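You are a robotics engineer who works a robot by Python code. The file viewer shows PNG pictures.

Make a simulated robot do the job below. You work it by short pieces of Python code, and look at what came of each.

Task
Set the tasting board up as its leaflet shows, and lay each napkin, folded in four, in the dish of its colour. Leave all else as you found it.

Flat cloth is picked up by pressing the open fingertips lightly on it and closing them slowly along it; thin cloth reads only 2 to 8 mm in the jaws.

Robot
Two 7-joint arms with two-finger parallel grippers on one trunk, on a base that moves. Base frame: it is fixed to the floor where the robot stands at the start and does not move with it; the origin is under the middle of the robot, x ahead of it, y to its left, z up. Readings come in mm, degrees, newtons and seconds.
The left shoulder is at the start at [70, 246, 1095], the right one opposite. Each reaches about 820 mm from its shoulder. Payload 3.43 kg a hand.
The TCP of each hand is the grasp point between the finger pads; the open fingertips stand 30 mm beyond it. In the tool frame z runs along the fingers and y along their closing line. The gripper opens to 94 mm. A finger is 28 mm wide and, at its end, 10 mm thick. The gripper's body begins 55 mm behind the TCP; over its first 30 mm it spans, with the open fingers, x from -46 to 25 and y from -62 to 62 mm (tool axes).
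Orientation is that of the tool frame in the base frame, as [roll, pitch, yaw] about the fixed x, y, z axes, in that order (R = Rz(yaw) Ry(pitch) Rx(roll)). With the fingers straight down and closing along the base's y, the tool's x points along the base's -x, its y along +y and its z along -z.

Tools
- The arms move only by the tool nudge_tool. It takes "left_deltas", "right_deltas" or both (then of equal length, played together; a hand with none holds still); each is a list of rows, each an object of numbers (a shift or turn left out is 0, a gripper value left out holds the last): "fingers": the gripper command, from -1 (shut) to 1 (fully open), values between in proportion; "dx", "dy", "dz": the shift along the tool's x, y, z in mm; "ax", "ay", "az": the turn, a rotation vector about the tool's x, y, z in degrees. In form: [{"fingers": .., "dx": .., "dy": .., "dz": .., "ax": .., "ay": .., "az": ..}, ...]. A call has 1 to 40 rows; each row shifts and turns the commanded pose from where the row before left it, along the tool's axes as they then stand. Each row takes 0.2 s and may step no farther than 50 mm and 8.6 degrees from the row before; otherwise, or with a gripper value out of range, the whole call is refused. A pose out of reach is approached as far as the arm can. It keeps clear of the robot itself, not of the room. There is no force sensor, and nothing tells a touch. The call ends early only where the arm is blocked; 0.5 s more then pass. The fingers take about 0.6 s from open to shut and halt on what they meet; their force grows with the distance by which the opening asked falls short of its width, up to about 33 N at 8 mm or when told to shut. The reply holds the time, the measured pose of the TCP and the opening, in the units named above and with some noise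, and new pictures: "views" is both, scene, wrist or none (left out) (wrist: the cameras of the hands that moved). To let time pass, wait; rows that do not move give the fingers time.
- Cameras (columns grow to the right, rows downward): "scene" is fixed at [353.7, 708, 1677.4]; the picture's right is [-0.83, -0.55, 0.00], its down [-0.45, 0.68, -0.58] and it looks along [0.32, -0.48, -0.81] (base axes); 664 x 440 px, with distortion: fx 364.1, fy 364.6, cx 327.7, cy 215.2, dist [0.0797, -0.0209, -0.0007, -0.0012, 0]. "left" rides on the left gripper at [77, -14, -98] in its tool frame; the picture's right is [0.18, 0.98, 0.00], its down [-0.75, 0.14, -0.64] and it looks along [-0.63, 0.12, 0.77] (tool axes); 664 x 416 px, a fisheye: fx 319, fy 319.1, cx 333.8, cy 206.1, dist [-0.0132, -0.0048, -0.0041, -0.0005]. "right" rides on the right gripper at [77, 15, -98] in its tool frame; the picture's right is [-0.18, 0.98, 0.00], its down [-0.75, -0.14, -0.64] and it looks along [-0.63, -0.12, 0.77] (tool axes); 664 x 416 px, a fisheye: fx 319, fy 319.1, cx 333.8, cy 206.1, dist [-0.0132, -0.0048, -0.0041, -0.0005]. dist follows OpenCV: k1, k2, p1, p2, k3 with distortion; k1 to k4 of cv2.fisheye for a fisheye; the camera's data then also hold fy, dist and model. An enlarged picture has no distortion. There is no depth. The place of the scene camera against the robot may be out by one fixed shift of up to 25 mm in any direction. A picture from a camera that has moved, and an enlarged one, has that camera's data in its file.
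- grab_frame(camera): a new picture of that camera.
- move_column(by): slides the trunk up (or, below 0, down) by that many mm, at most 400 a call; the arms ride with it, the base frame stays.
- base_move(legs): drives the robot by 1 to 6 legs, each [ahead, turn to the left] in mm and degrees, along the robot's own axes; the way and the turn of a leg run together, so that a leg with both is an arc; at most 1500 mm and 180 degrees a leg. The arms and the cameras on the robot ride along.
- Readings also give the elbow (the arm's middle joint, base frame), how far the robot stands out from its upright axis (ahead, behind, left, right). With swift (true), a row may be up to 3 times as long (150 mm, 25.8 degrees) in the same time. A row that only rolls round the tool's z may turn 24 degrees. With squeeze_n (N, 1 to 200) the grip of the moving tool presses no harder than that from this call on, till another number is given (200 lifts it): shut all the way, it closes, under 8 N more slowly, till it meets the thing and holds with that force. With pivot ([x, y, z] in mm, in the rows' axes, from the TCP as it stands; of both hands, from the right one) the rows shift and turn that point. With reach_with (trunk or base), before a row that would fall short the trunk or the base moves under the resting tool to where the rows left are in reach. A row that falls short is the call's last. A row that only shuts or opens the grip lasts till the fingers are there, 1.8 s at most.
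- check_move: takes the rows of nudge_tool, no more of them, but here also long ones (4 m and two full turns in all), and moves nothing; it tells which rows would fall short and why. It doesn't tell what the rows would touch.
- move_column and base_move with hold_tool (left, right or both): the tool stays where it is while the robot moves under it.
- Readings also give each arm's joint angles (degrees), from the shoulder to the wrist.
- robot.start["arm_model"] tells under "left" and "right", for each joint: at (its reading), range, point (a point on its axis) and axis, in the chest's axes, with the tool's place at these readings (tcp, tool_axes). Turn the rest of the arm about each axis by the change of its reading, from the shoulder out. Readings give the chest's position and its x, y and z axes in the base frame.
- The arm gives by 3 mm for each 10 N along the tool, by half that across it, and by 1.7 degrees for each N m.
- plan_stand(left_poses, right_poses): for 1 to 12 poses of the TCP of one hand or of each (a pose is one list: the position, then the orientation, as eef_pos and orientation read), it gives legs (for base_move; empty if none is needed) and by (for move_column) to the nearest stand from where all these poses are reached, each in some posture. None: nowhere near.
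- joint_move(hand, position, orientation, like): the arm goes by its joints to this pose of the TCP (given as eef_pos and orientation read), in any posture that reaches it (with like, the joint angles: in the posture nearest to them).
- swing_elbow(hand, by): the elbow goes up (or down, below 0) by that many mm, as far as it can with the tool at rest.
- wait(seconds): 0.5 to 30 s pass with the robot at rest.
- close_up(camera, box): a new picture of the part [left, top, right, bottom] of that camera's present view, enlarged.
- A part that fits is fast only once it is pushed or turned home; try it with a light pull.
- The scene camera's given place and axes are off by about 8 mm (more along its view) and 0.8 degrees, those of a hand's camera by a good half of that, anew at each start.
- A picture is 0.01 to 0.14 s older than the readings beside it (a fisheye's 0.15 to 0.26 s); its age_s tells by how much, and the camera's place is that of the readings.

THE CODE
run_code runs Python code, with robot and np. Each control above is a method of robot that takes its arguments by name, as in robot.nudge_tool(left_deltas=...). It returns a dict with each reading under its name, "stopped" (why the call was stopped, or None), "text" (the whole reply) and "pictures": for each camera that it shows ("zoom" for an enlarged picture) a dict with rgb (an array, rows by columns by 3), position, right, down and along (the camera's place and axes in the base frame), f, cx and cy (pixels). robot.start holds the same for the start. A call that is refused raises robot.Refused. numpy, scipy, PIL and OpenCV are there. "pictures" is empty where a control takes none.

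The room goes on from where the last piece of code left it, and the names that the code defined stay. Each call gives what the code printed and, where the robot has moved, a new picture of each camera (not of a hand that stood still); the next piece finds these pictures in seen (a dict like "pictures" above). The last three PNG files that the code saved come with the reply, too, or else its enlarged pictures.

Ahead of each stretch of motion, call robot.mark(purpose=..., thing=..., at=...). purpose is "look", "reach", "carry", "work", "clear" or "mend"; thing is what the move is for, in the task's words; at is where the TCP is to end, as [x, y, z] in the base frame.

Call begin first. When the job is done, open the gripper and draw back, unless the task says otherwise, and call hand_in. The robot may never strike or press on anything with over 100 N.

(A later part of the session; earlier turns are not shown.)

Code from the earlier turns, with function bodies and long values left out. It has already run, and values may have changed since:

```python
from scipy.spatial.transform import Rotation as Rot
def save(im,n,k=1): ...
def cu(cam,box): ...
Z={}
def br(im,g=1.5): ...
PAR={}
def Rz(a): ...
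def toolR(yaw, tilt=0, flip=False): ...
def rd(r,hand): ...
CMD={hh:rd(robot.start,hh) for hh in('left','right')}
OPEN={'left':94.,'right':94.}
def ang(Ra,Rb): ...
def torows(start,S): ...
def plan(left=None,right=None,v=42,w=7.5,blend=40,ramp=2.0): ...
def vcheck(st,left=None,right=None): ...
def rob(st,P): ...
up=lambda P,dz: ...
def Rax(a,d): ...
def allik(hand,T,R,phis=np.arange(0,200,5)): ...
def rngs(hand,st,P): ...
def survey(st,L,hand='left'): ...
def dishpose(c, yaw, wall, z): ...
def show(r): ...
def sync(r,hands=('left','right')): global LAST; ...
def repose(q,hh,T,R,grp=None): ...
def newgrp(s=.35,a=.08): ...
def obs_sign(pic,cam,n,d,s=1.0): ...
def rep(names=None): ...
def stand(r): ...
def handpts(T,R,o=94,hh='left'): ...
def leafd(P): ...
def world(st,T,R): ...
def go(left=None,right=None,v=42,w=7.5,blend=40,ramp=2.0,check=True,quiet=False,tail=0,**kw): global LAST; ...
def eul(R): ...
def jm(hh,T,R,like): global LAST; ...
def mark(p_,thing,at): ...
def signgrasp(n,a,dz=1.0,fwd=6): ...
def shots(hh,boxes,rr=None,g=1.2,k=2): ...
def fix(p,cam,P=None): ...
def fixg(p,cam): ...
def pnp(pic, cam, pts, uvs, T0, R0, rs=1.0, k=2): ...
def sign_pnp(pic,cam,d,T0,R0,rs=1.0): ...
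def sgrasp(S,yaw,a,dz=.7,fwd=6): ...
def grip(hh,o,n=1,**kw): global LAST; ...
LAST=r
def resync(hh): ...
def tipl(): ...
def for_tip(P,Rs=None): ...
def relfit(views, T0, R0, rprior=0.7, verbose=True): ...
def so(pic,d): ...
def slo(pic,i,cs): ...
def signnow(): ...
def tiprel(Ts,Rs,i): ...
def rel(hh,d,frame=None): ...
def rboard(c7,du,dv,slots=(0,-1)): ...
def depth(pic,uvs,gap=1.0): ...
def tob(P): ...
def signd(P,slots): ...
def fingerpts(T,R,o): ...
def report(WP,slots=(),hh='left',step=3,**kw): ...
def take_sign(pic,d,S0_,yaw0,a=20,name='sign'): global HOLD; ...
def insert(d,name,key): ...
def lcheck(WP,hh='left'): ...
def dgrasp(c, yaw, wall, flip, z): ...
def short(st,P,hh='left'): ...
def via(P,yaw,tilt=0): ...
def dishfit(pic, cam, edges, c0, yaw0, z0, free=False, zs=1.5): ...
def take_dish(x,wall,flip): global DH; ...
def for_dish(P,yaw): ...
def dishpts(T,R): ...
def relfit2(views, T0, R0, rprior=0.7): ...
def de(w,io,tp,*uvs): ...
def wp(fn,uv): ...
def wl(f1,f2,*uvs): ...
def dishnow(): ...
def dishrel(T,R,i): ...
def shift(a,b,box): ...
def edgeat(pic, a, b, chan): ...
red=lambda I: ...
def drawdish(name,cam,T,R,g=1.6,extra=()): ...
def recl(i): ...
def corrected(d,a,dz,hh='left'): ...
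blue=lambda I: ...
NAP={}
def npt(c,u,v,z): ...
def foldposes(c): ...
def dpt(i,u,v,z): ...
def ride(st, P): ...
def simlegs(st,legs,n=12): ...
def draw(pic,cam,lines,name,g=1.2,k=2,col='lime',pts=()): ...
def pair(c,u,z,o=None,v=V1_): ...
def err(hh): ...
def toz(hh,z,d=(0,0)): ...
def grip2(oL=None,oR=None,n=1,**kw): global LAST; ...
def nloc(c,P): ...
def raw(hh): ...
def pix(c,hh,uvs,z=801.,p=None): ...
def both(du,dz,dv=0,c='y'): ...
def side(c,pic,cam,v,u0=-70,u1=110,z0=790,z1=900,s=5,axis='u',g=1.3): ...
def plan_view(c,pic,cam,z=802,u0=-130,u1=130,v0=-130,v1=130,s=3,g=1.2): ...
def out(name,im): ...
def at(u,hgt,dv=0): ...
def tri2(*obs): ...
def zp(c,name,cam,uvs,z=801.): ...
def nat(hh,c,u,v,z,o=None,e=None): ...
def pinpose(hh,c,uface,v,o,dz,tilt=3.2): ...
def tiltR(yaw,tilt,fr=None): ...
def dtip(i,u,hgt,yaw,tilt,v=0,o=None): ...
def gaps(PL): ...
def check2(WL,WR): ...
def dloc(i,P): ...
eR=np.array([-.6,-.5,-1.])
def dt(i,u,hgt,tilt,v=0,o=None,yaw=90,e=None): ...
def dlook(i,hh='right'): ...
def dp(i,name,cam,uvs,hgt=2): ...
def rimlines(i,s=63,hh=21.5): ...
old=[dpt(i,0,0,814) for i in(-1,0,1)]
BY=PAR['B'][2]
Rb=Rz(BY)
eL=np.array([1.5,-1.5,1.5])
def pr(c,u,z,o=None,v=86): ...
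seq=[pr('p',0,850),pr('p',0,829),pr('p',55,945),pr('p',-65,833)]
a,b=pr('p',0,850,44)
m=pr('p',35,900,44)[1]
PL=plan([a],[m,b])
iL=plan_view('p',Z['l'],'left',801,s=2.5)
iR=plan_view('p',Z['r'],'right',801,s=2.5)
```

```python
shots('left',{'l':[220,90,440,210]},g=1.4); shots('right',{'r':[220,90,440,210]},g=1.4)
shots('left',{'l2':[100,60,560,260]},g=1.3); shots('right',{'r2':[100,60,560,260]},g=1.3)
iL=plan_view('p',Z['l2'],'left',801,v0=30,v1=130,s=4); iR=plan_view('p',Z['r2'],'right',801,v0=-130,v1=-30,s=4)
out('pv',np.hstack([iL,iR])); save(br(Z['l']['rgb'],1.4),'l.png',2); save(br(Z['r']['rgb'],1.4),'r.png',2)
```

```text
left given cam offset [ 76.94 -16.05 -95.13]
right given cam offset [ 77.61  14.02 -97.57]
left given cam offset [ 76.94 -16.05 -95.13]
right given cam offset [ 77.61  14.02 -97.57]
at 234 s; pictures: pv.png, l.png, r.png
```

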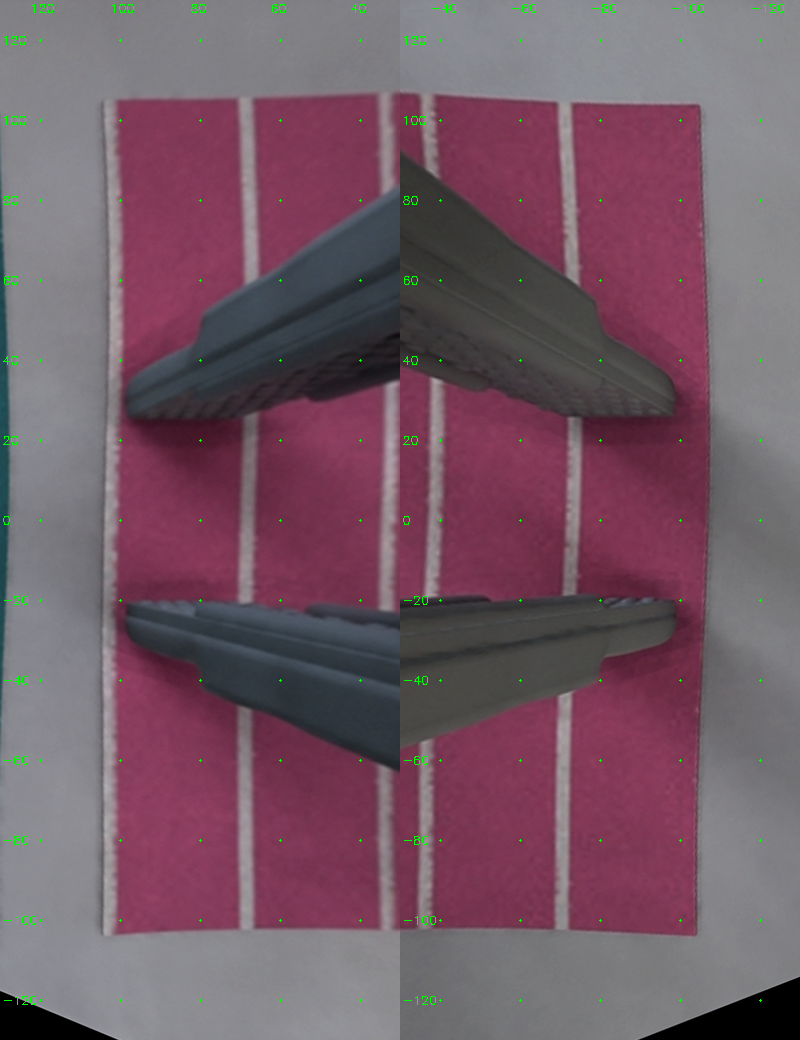

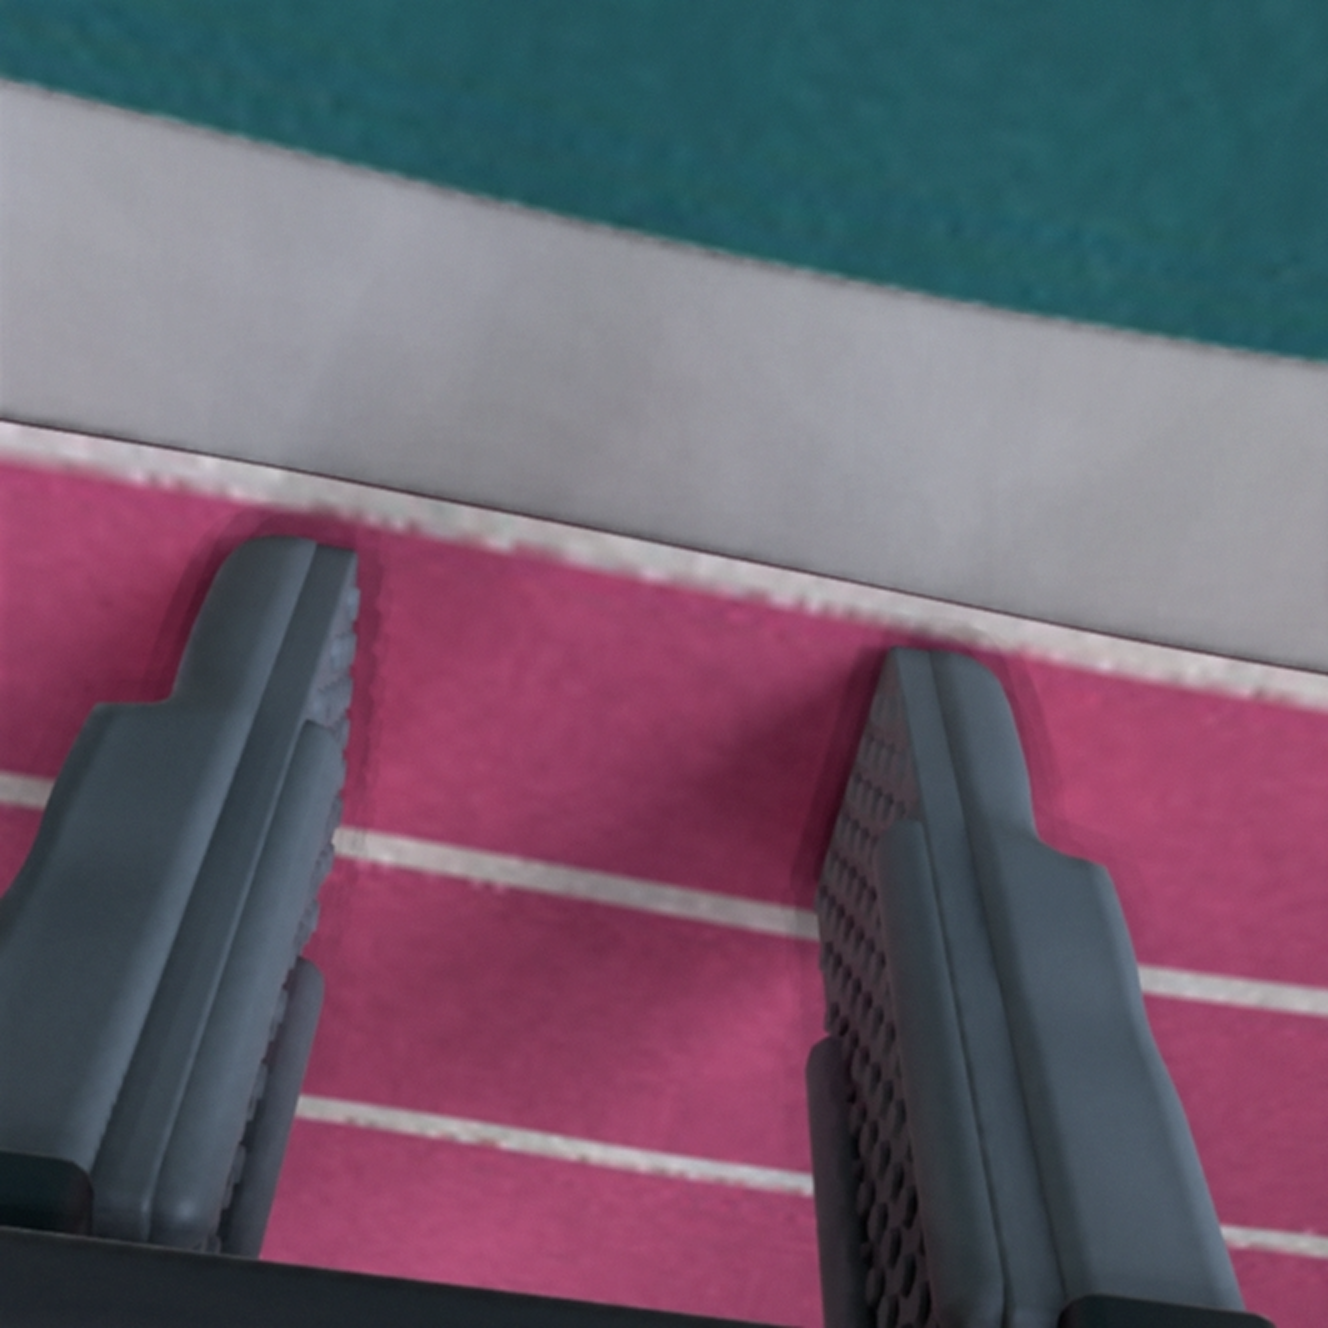

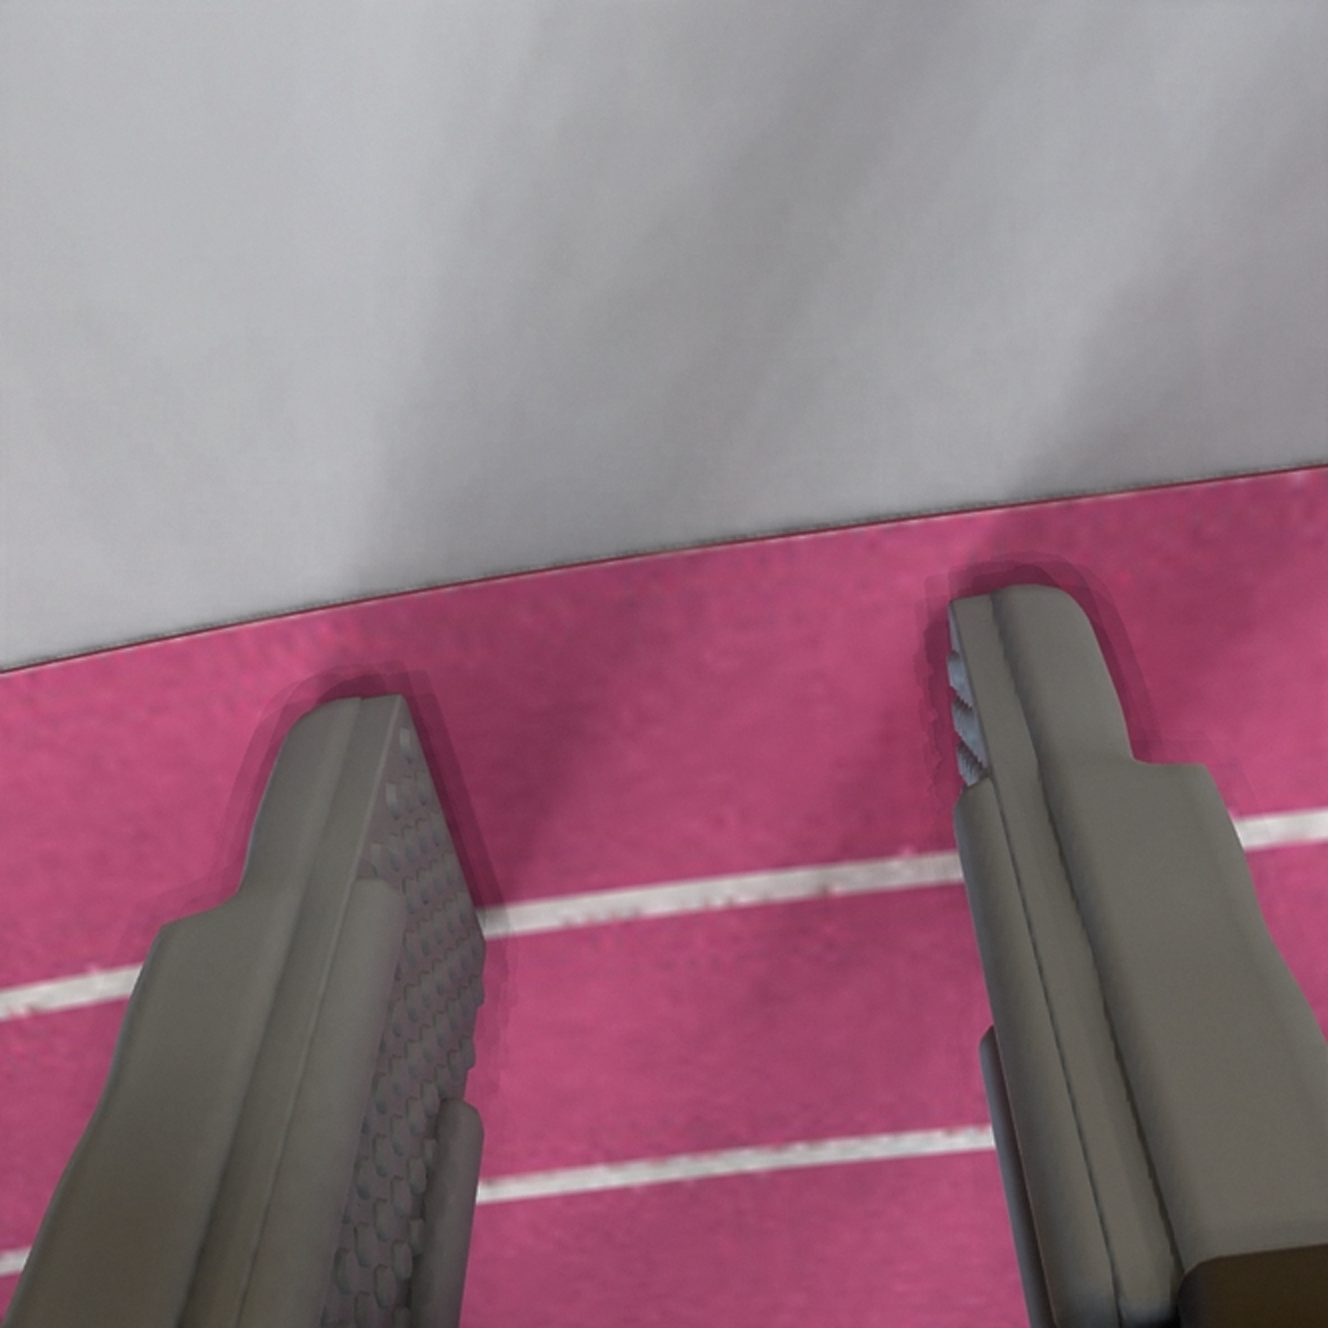

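```python
T,R=CMD['right']
go(right=[(T+[0,0,-2],R)],v=10)
```

```text
1 rows
None t 234.6 base [201.6, 325.6, -12.0] chest [196.9, 322.2, 1200.6]
  left [574.7 419.7 832.5] [-180.0, -0.1, 94.8] open 44.1 err [0.58 0.39 6.  ] [ 0.1   0.01 -0.13] q [ 25.  52. 124. 126.  11. 113. 131.] elbow [ 461.  735. 1029.]
  right [590.1 249.8 832.8] [-180.0, 0.2, -84.8] open 43.9 err [-0.6   1.97  1.6 ] [0.2  0.02 0.27] q [100.   5.  50.  98. -68. -58.  -4.] elbow [ 499.    2. 1233.]
at 235 s; pictures: scene
```

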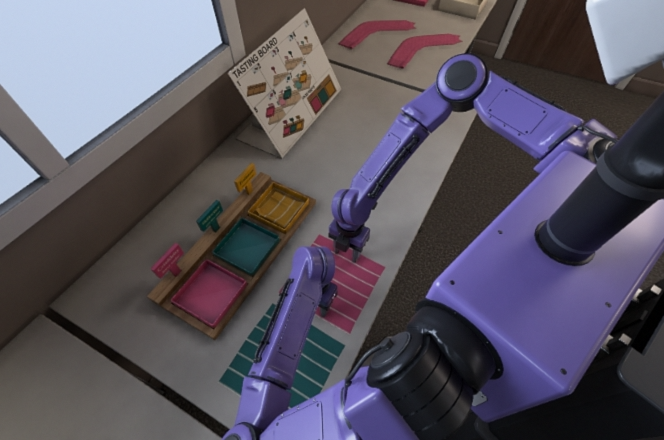

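```python
mark('reach','pink napkin',npt('p',3,86,832))
rows={hh+'_deltas':[dict(fingers=float(max(-1,44*(1-(k+1)/6)/47-1)),dz=-0.3) for k in range(6)] for hh in('left','right')}
r=robot.nudge_tool(**rows); LAST=r
for hh in('left','right'): CMD[hh]=(CMD[hh][0]+[0,0,1.8],CMD[hh][1]); OPEN[hh]=0.
show(r)
shots('left',{'l':[130,30,530,270]},g=1.3); shots('right',{'r':[130,30,530,270]},g=1.3)
```

```text
None t 237.5 base [201.6, 325.6, -12.0] chest [198.4, 322.4, 1200.6]
  left [575.6 418.5 831.5] [-179.9, 0.1, 95.0] open 1.8 err [ 1.48 -0.81  3.2 ] [-0.11  0.09  0.07] q [ 25.  51. 124. 126.  11. 113. 131.] elbow [ 461.  735. 1029.]
  right [589.1 248.5 833.2] [179.9, 0.0, -84.9] open 1.8 err [-1.6   0.67  0.2 ] [-0.01  0.1   0.17] q [101.   5.  50.  99. -68. -58.  -4.] elbow [ 497.    5. 1233.]
left given cam offset [ 76.28 -15.77 -97.71]
right given cam offset [ 76.27  14.   -97.08]
at 237 s; pictures: scene, right, left, l.png, r.png
```

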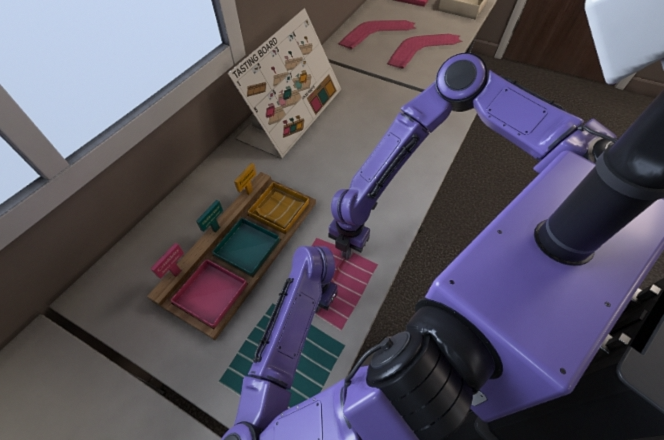

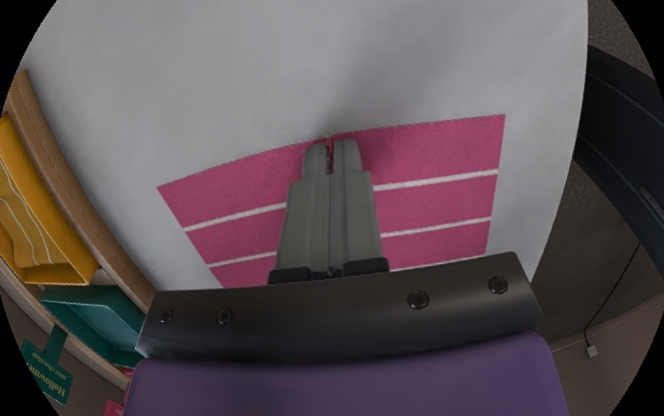

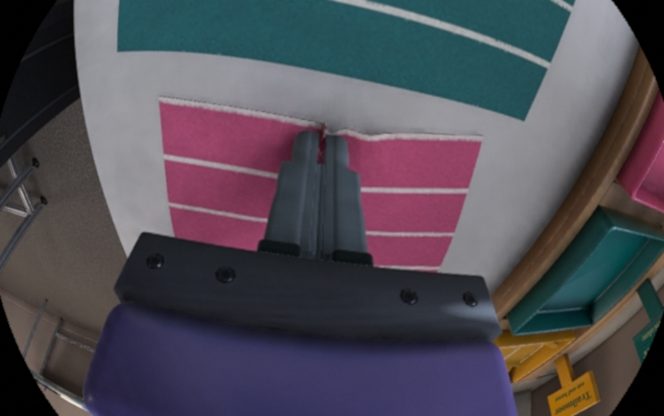

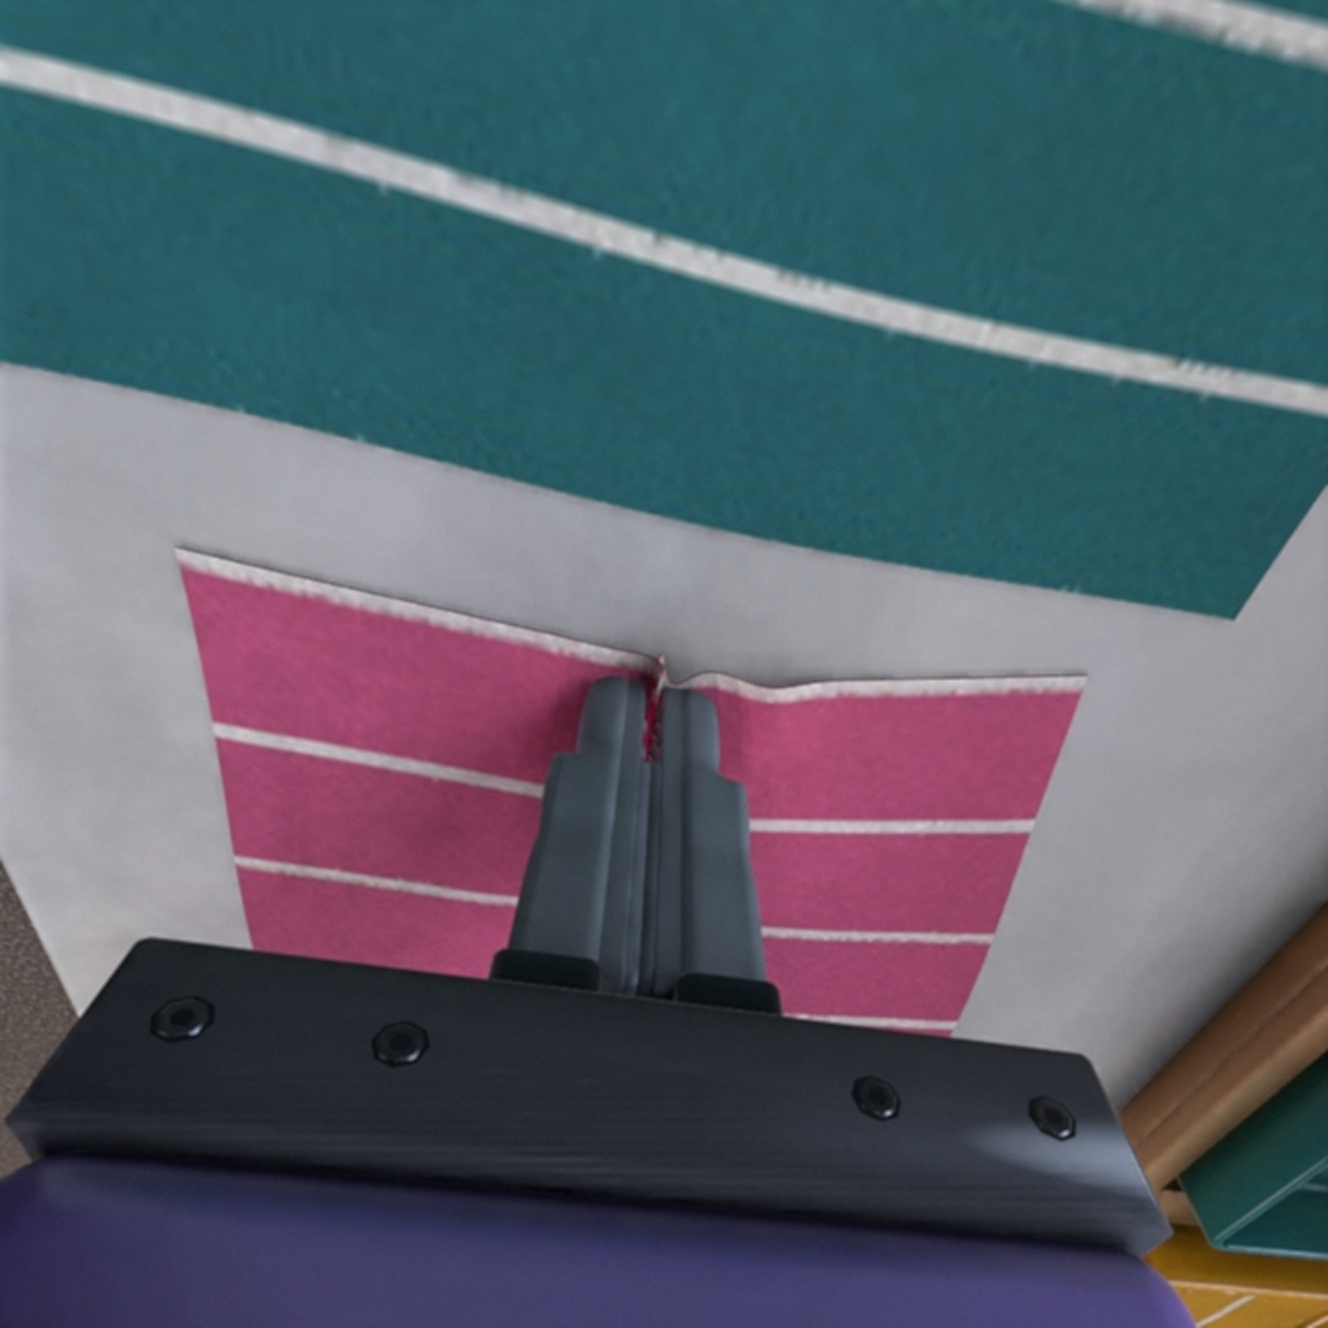

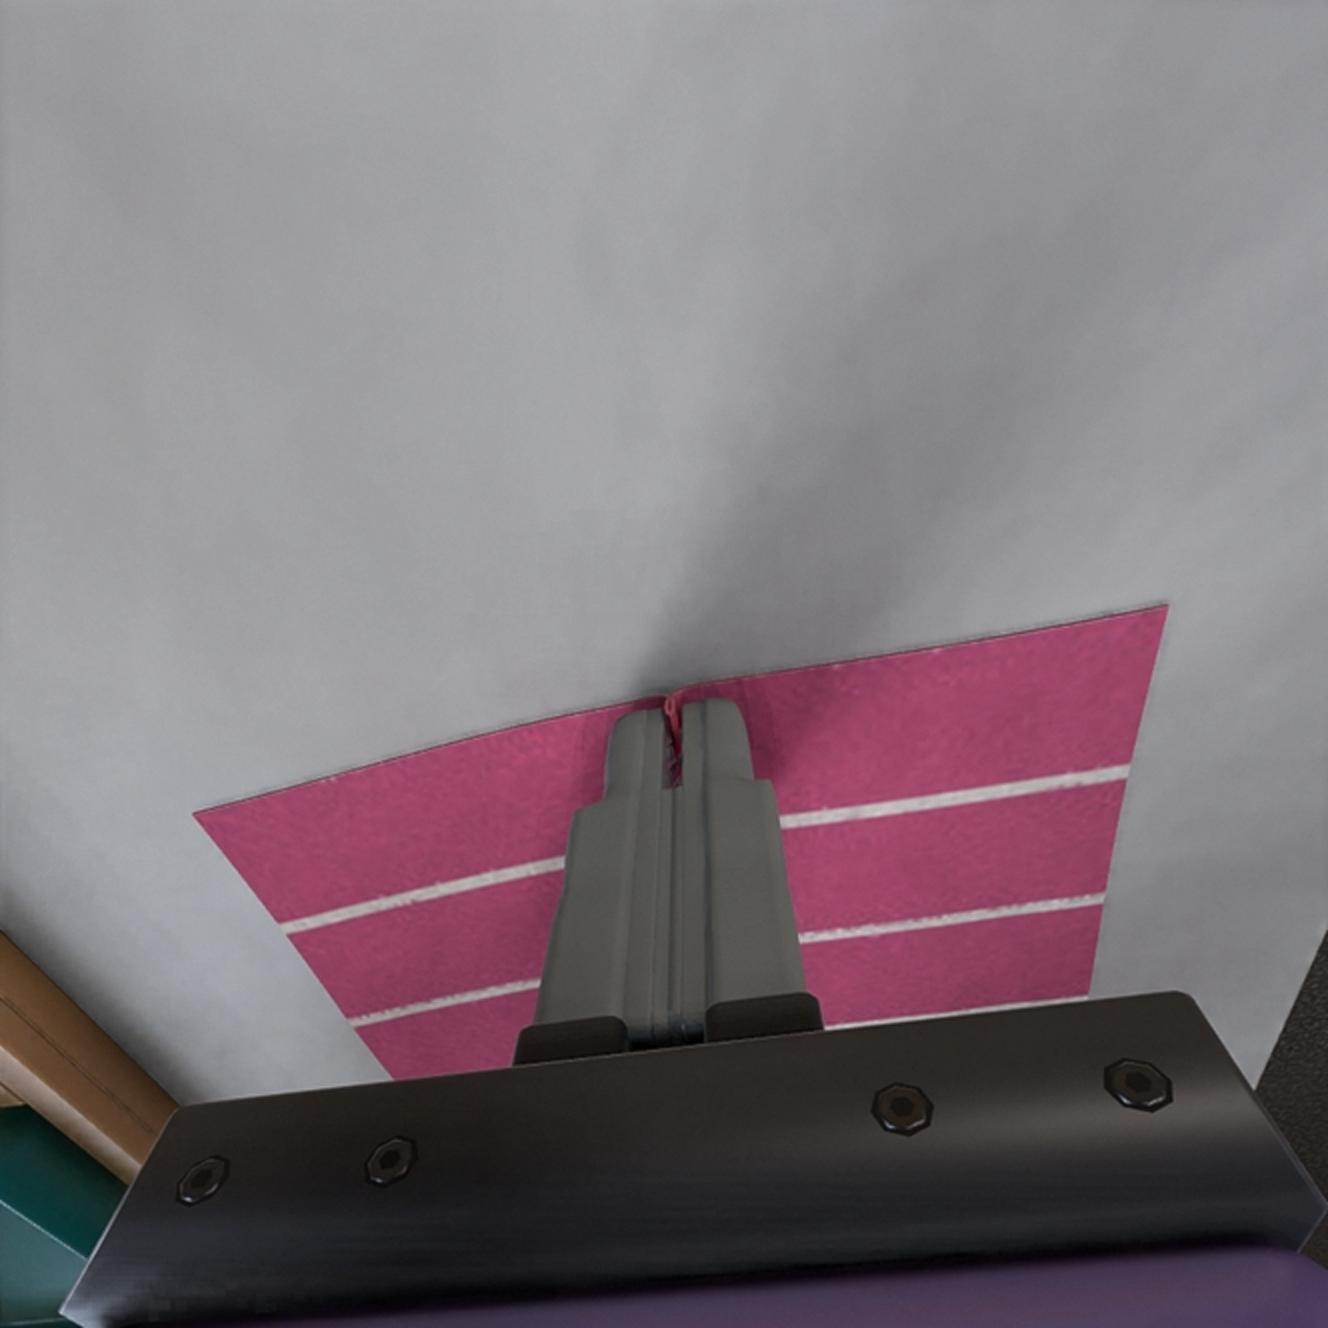

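```python
print(zp('p','l','left',[(176,548),(1086,676),(662,660)],801))
print(zp('p','r','right',[(193,813),(1168,603),(668,698)],801))
for hh in('left','right'): print(nloc('p',rd(LAST,hh)[0]))
Z['sc']=cu('scene',[270,215,410,355]); 
iS=plan_view('p',Z['sc'],'scene',801,s=2.5)
iL=plan_view('p',Z['l'],'left',801,v0=0,s=2.5); iR=plan_view('p',Z['r'],'right',801,v1=0,s=2.5)
out('pv',np.hstack([iL,iR,iS]))
```

```text
[[-80.4 106.8 801. ]
 [ 82.3 114.9 801. ]
 [  3.7 102.7 801. ]]
[[ 104.4  -92.4  801. ]
 [ -83.8 -102.2  801. ]
 [   3.3 -100.2  801. ]]
[  3.52  84.62 831.5 ]
[  2.35 -85.91 833.2 ]
at 237 s; pictures: pv.png
```

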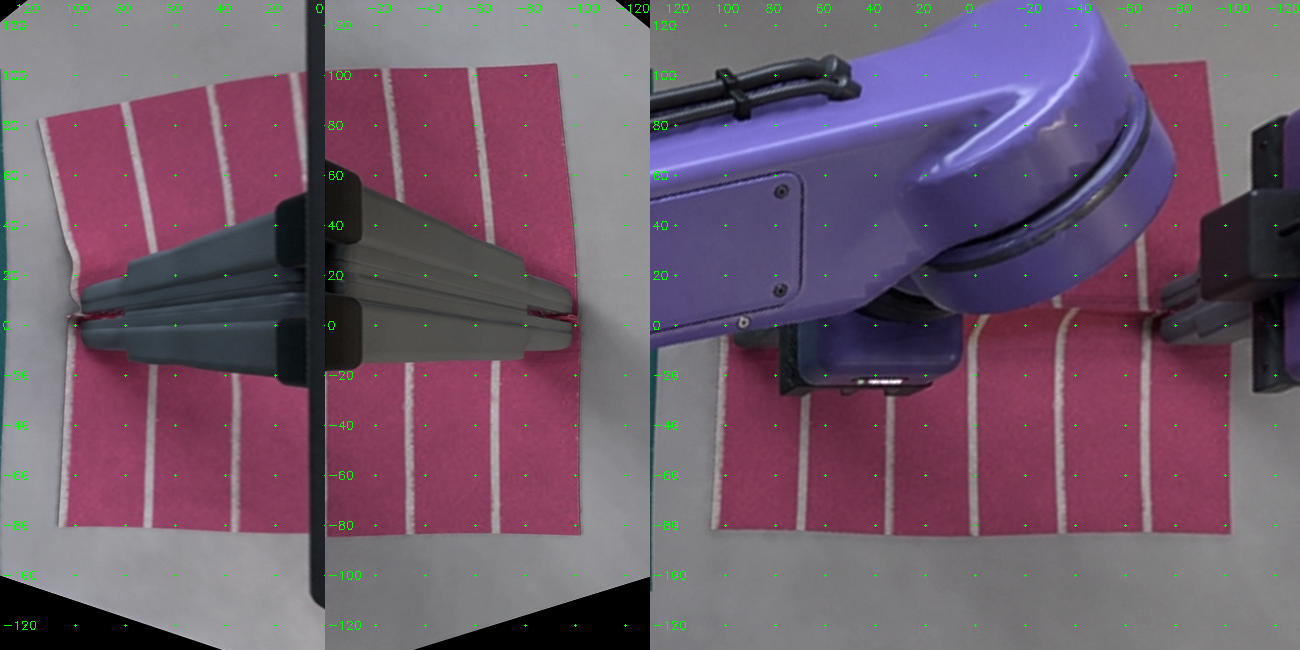

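```python
mark('mend','pink napkin',npt('p',12,-86,833))
Rr0=CMD['right'][1]; Rr1=Rz(4.9)@Rot.from_euler('y',1.0,degrees=True).as_matrix()@Rz(-4.9)@Rr0
e=np.array([-1.2,0.6,-1.5])
def rp(u,z,o,R=Rr1): 
    return (npt('p',u,-86,z-30)-R[:,2]*30-e,R,o)
go(right=[rp(4,837,6),rp(12,837,26)],v=5,blend=2)
shots('right',{'r':[130,30,530,270]},g=1.3)
iR=plan_view('p',Z['r'],'right',801,v1=0,s=4); out('pv',iR); print(nloc('p',rd(LAST,'right')[0]))
```

```text
5 rows
None t 238.9 base [201.6, 325.6, -12.0] chest [198.4, 322.5, 1200.6]
  left [575.6 418.5 831.5] [-179.9, 0.1, 95.0] open 1.8 err [ 1.48 -0.81  3.2 ] [-0.11  0.09  0.07] q [ 25.  51. 124. 126.  11. 113. 131.] elbow [ 461.  735. 1029.]
  right [599.9 249.2 839.6] [179.3, 0.0, -85.1] open 25.8 err [-0.54  0.51  1.1 ] [ 0.03 -0.3  -0.03] q [101.   5.  51.  96. -64. -60.  -6.] elbow [ 498.    6. 1237.]
right given cam offset [ 77.06  14.32 -96.93]
[ 13.17 -86.14 839.6 ]
at 239 s; pictures: scene, right, r.png, pv.png
```

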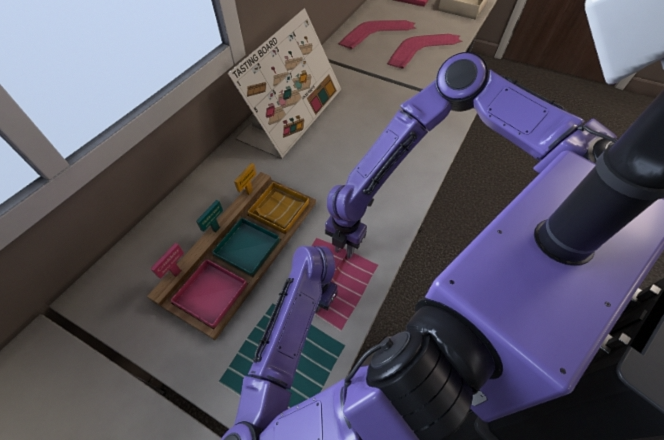

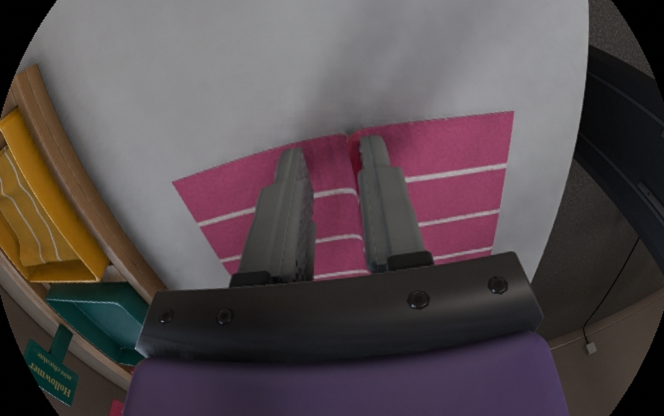

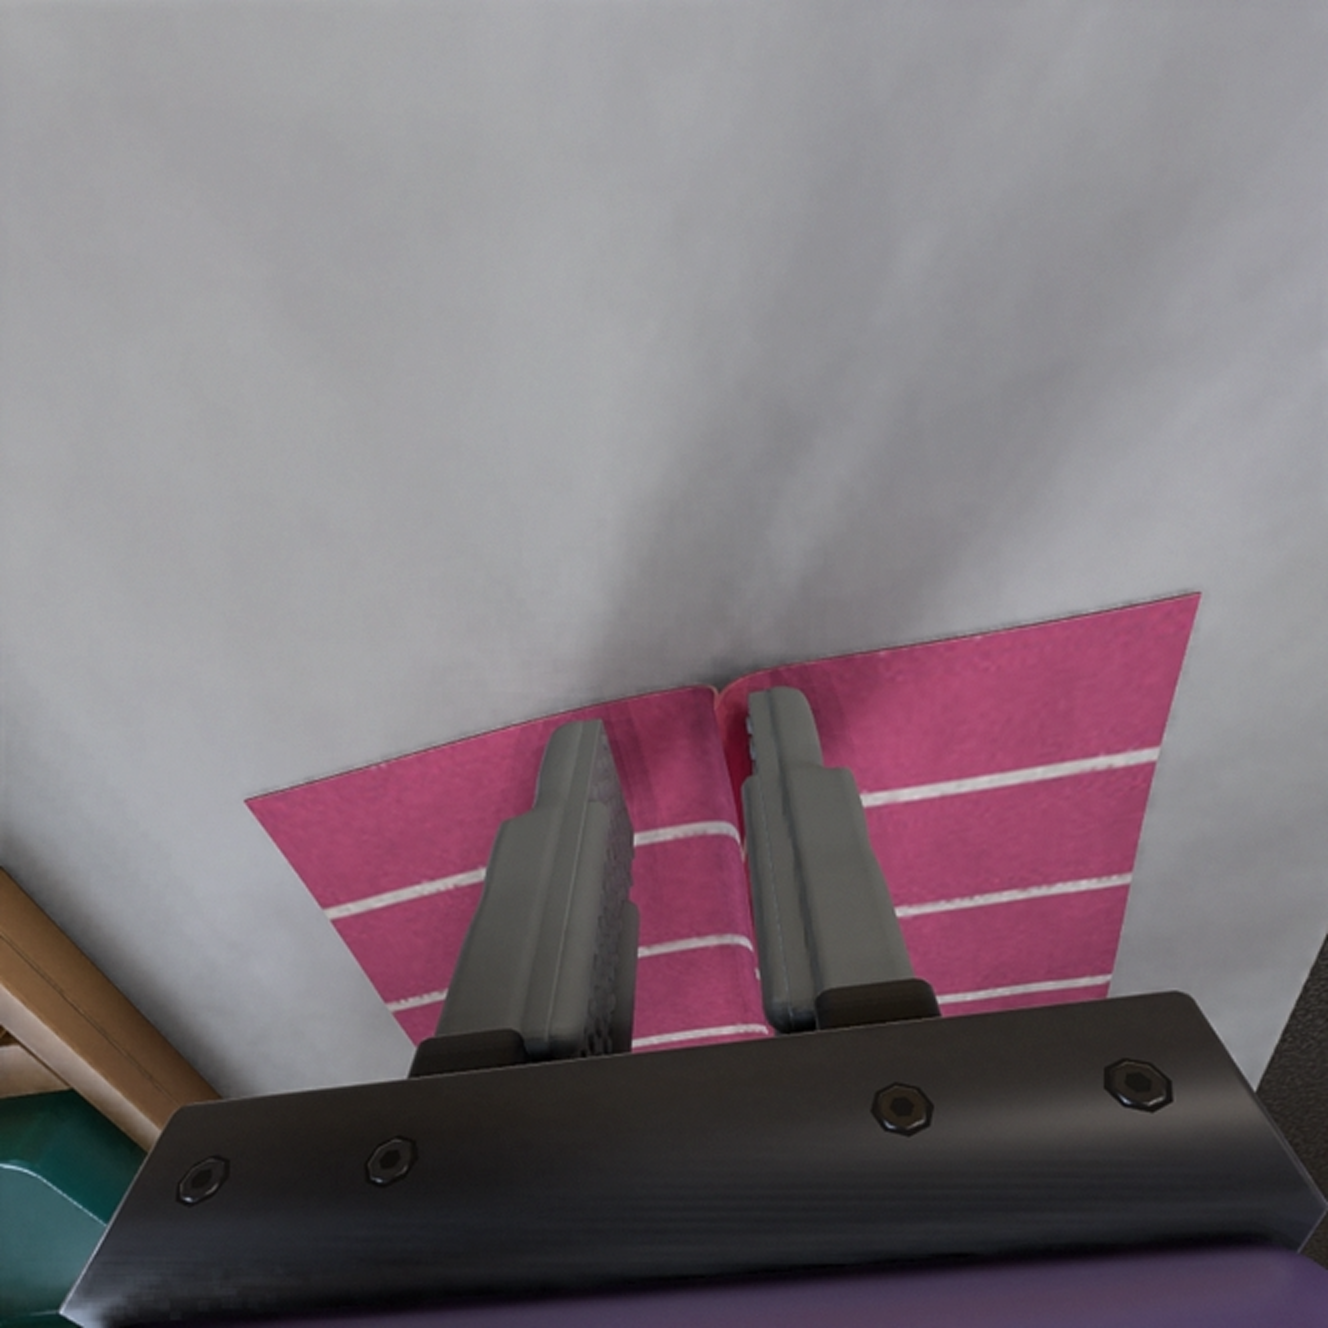

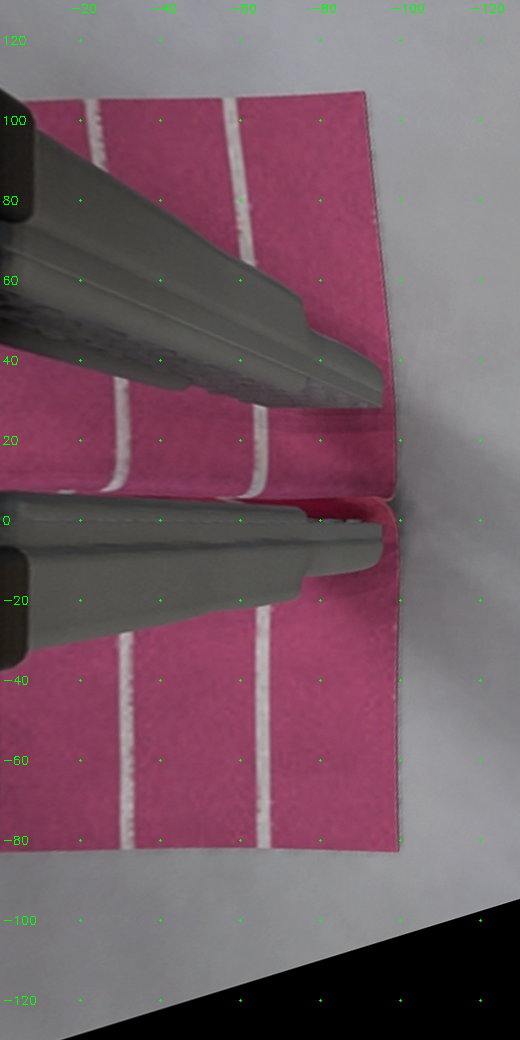

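```python
e=np.array([-0.6,0.6,0.])
def rp(u,z,o,R=Rr1,v=-84): return (npt('p',u,v,z-30)-R[:,2]*30-e,R,o)
go(right=[rp(12.5,829,26)],v=6)
go(right=[rp(1,829.3,0)],v=2.2,tail=1)
shots('right',{'r':[130,30,530,270]},g=1.3)
iR=plan_view('p',Z['r'],'right',801,v1=0,s=4); out('pv',iR); print(nloc('p',rd(LAST,'right')[0]))
```

```text
4 rows
None t 239.9 base [201.6, 325.6, -12.0] chest [197.6, 321.7, 1202.4]
  left [575.4 418.4 831.5] [-180.0, 0.1, 95.0] open 1.8 err [ 1.28 -0.91  3.2 ] [-0.1  -0.01  0.07] q [ 25.  51. 124. 126.  11. 113. 131.] elbow [ 458.  734. 1028.]
  right [600.5 251.  830.4] [179.4, -0.2, -85.0] open 25.8 err [0.33 0.28 1.4 ] [-0.17 -0.42  0.07] q [ 99.   4.  51.  95. -66. -60.  -6.] elbow [ 494.    7. 1229.]
8 rows
None t 241.9 base [201.6, 325.6, -12.0] chest [197.9, 321.9, 1202.2]
  left [575.1 418.6 831.5] [179.9, 0.0, 94.9] open 1.8 err [ 0.98 -0.71  3.2 ] [ 0.01 -0.1  -0.03] q [ 25.  51. 124. 126.  11. 113. 132.] elbow [ 458.  734. 1028.]
  right [589.7 251.6 830.6] [179.3, -0.1, -85.0] open 2.0 err [0.99 1.86 1.3 ] [-0.07 -0.31  0.07] q [100.   4.  50.  98. -67. -59.  -4.] elbow [ 497.    6. 1230.]
right given cam offset [ 78.72  15.48 -96.48]
[  3.22 -82.88 830.6 ]
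at 242 s; pictures: scene, right, r.png, pv.png
```

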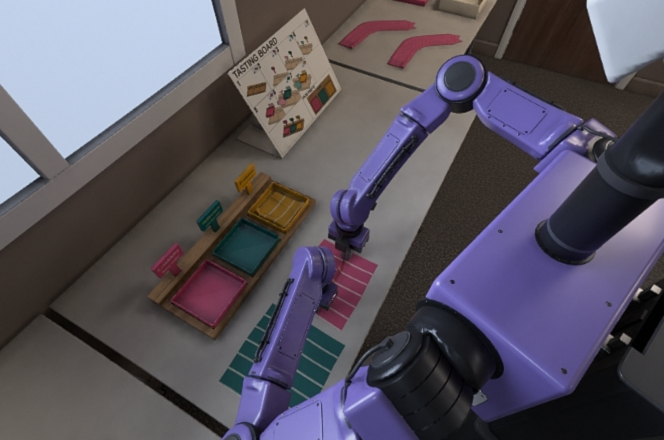

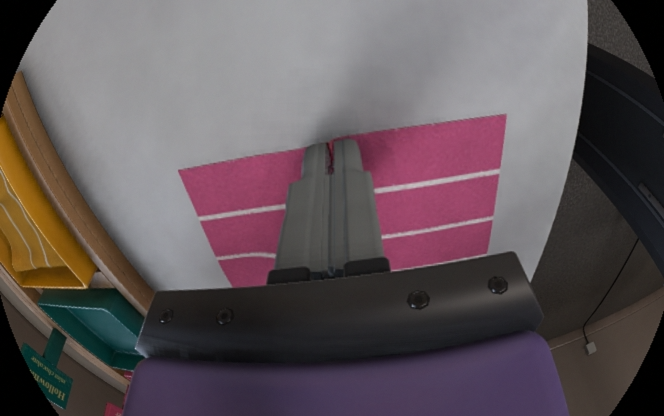

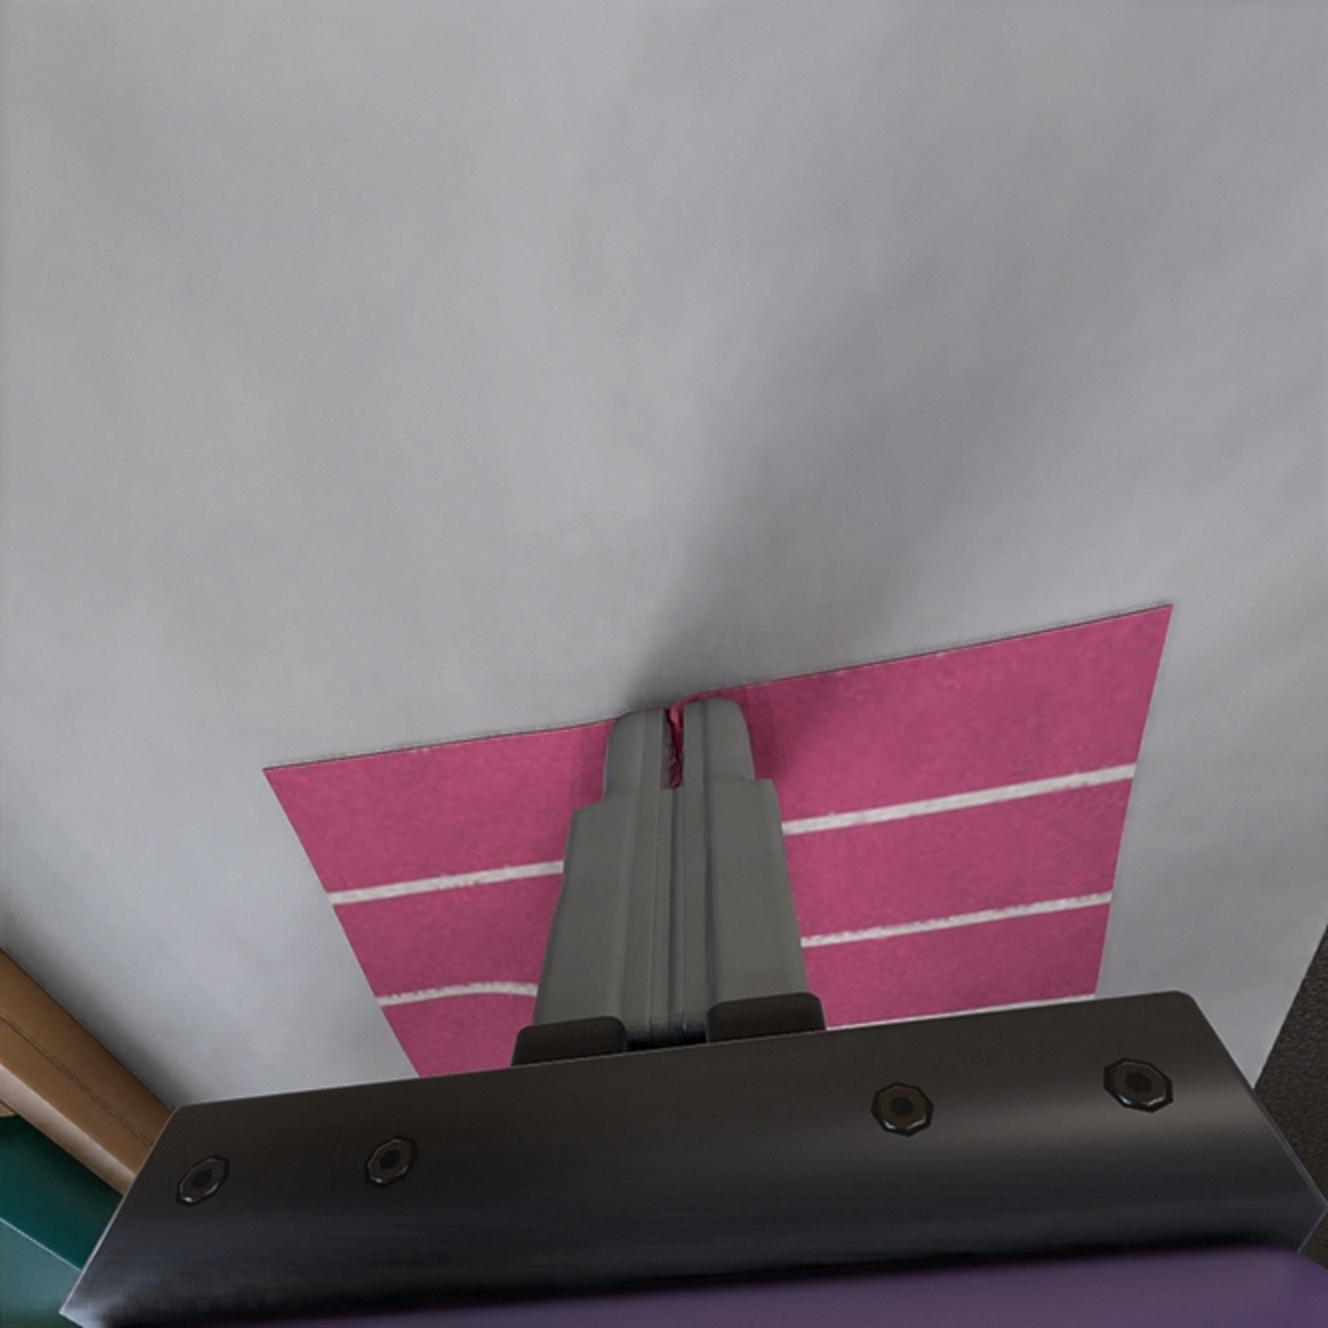

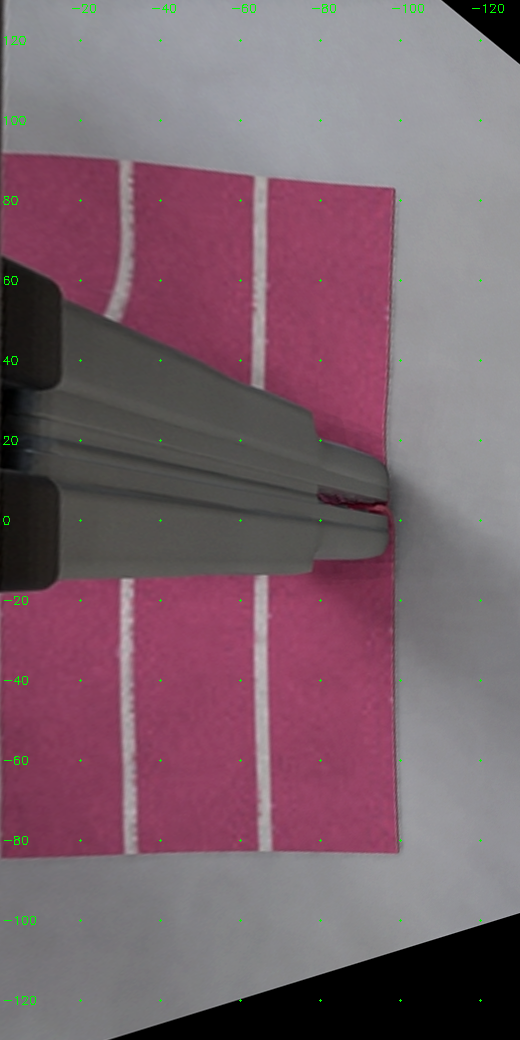

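```python
def pr2(c,u,hg,o=None,vl=86.5,vr=-86.5):
    yw=NAP[c][1]
    return (npt(c,u,vl,831+hg)-eL,toolR(yw-90),o),(npt(c,u,vr,831+hg)-eR,toolR(yw+90),o)
def go2(S,**kw): return go([s[0] for s in S],[s[1] for s in S],**kw)
mark('work','pink napkin',npt('p',55,86,931))
go2([pr2('p',4,30),pr2('p',10,88),pr2('p',55,100)],v=20,blend=25)
shots('left',{'l':[130,0,530,300]},g=1.3); shots('right',{'r':[130,0,530,300]},g=1.3)
Z['sc']=cu('scene',[270,215,410,355]); save(br(Z['sc']['rgb'],1.4),'sc.png',2)
for hh in('left','right'): print(nloc('p',rd(LAST,hh)[0]))
```

```text
9 rows
None t 244.5 base [201.6, 325.6, -12.0] chest [199.1, 322.5, 1200.7]
  left [625.3 425.4 929.3] [-179.8, 0.1, 94.9] open 1.8 err [ 0.07 -0.9  -0.2 ] [-0.12  0.19 -0.03] q [ 41.  53. 127. 126.  20. 126. 123.] elbow [ 502.  734. 1065.]
  right [642.8 255.2 931.2] [179.8, 0.0, -84.9] open 2.0 err [ 0.6   2.26 -0.8 ] [-0.02  0.2   0.17] q [108.   7.  58.  93. -51. -72. -11.] elbow [ 488.   -1. 1276.]
left given cam offset [ 76.82 -16.83 -99.08]
right given cam offset [ 78.12  14.84 -97.45]
[ 53.63  87.22 929.3 ]
[ 56.43 -83.86 931.2 ]
at 246 s; pictures: scene, right, left, l.png, r.png, sc.png
```

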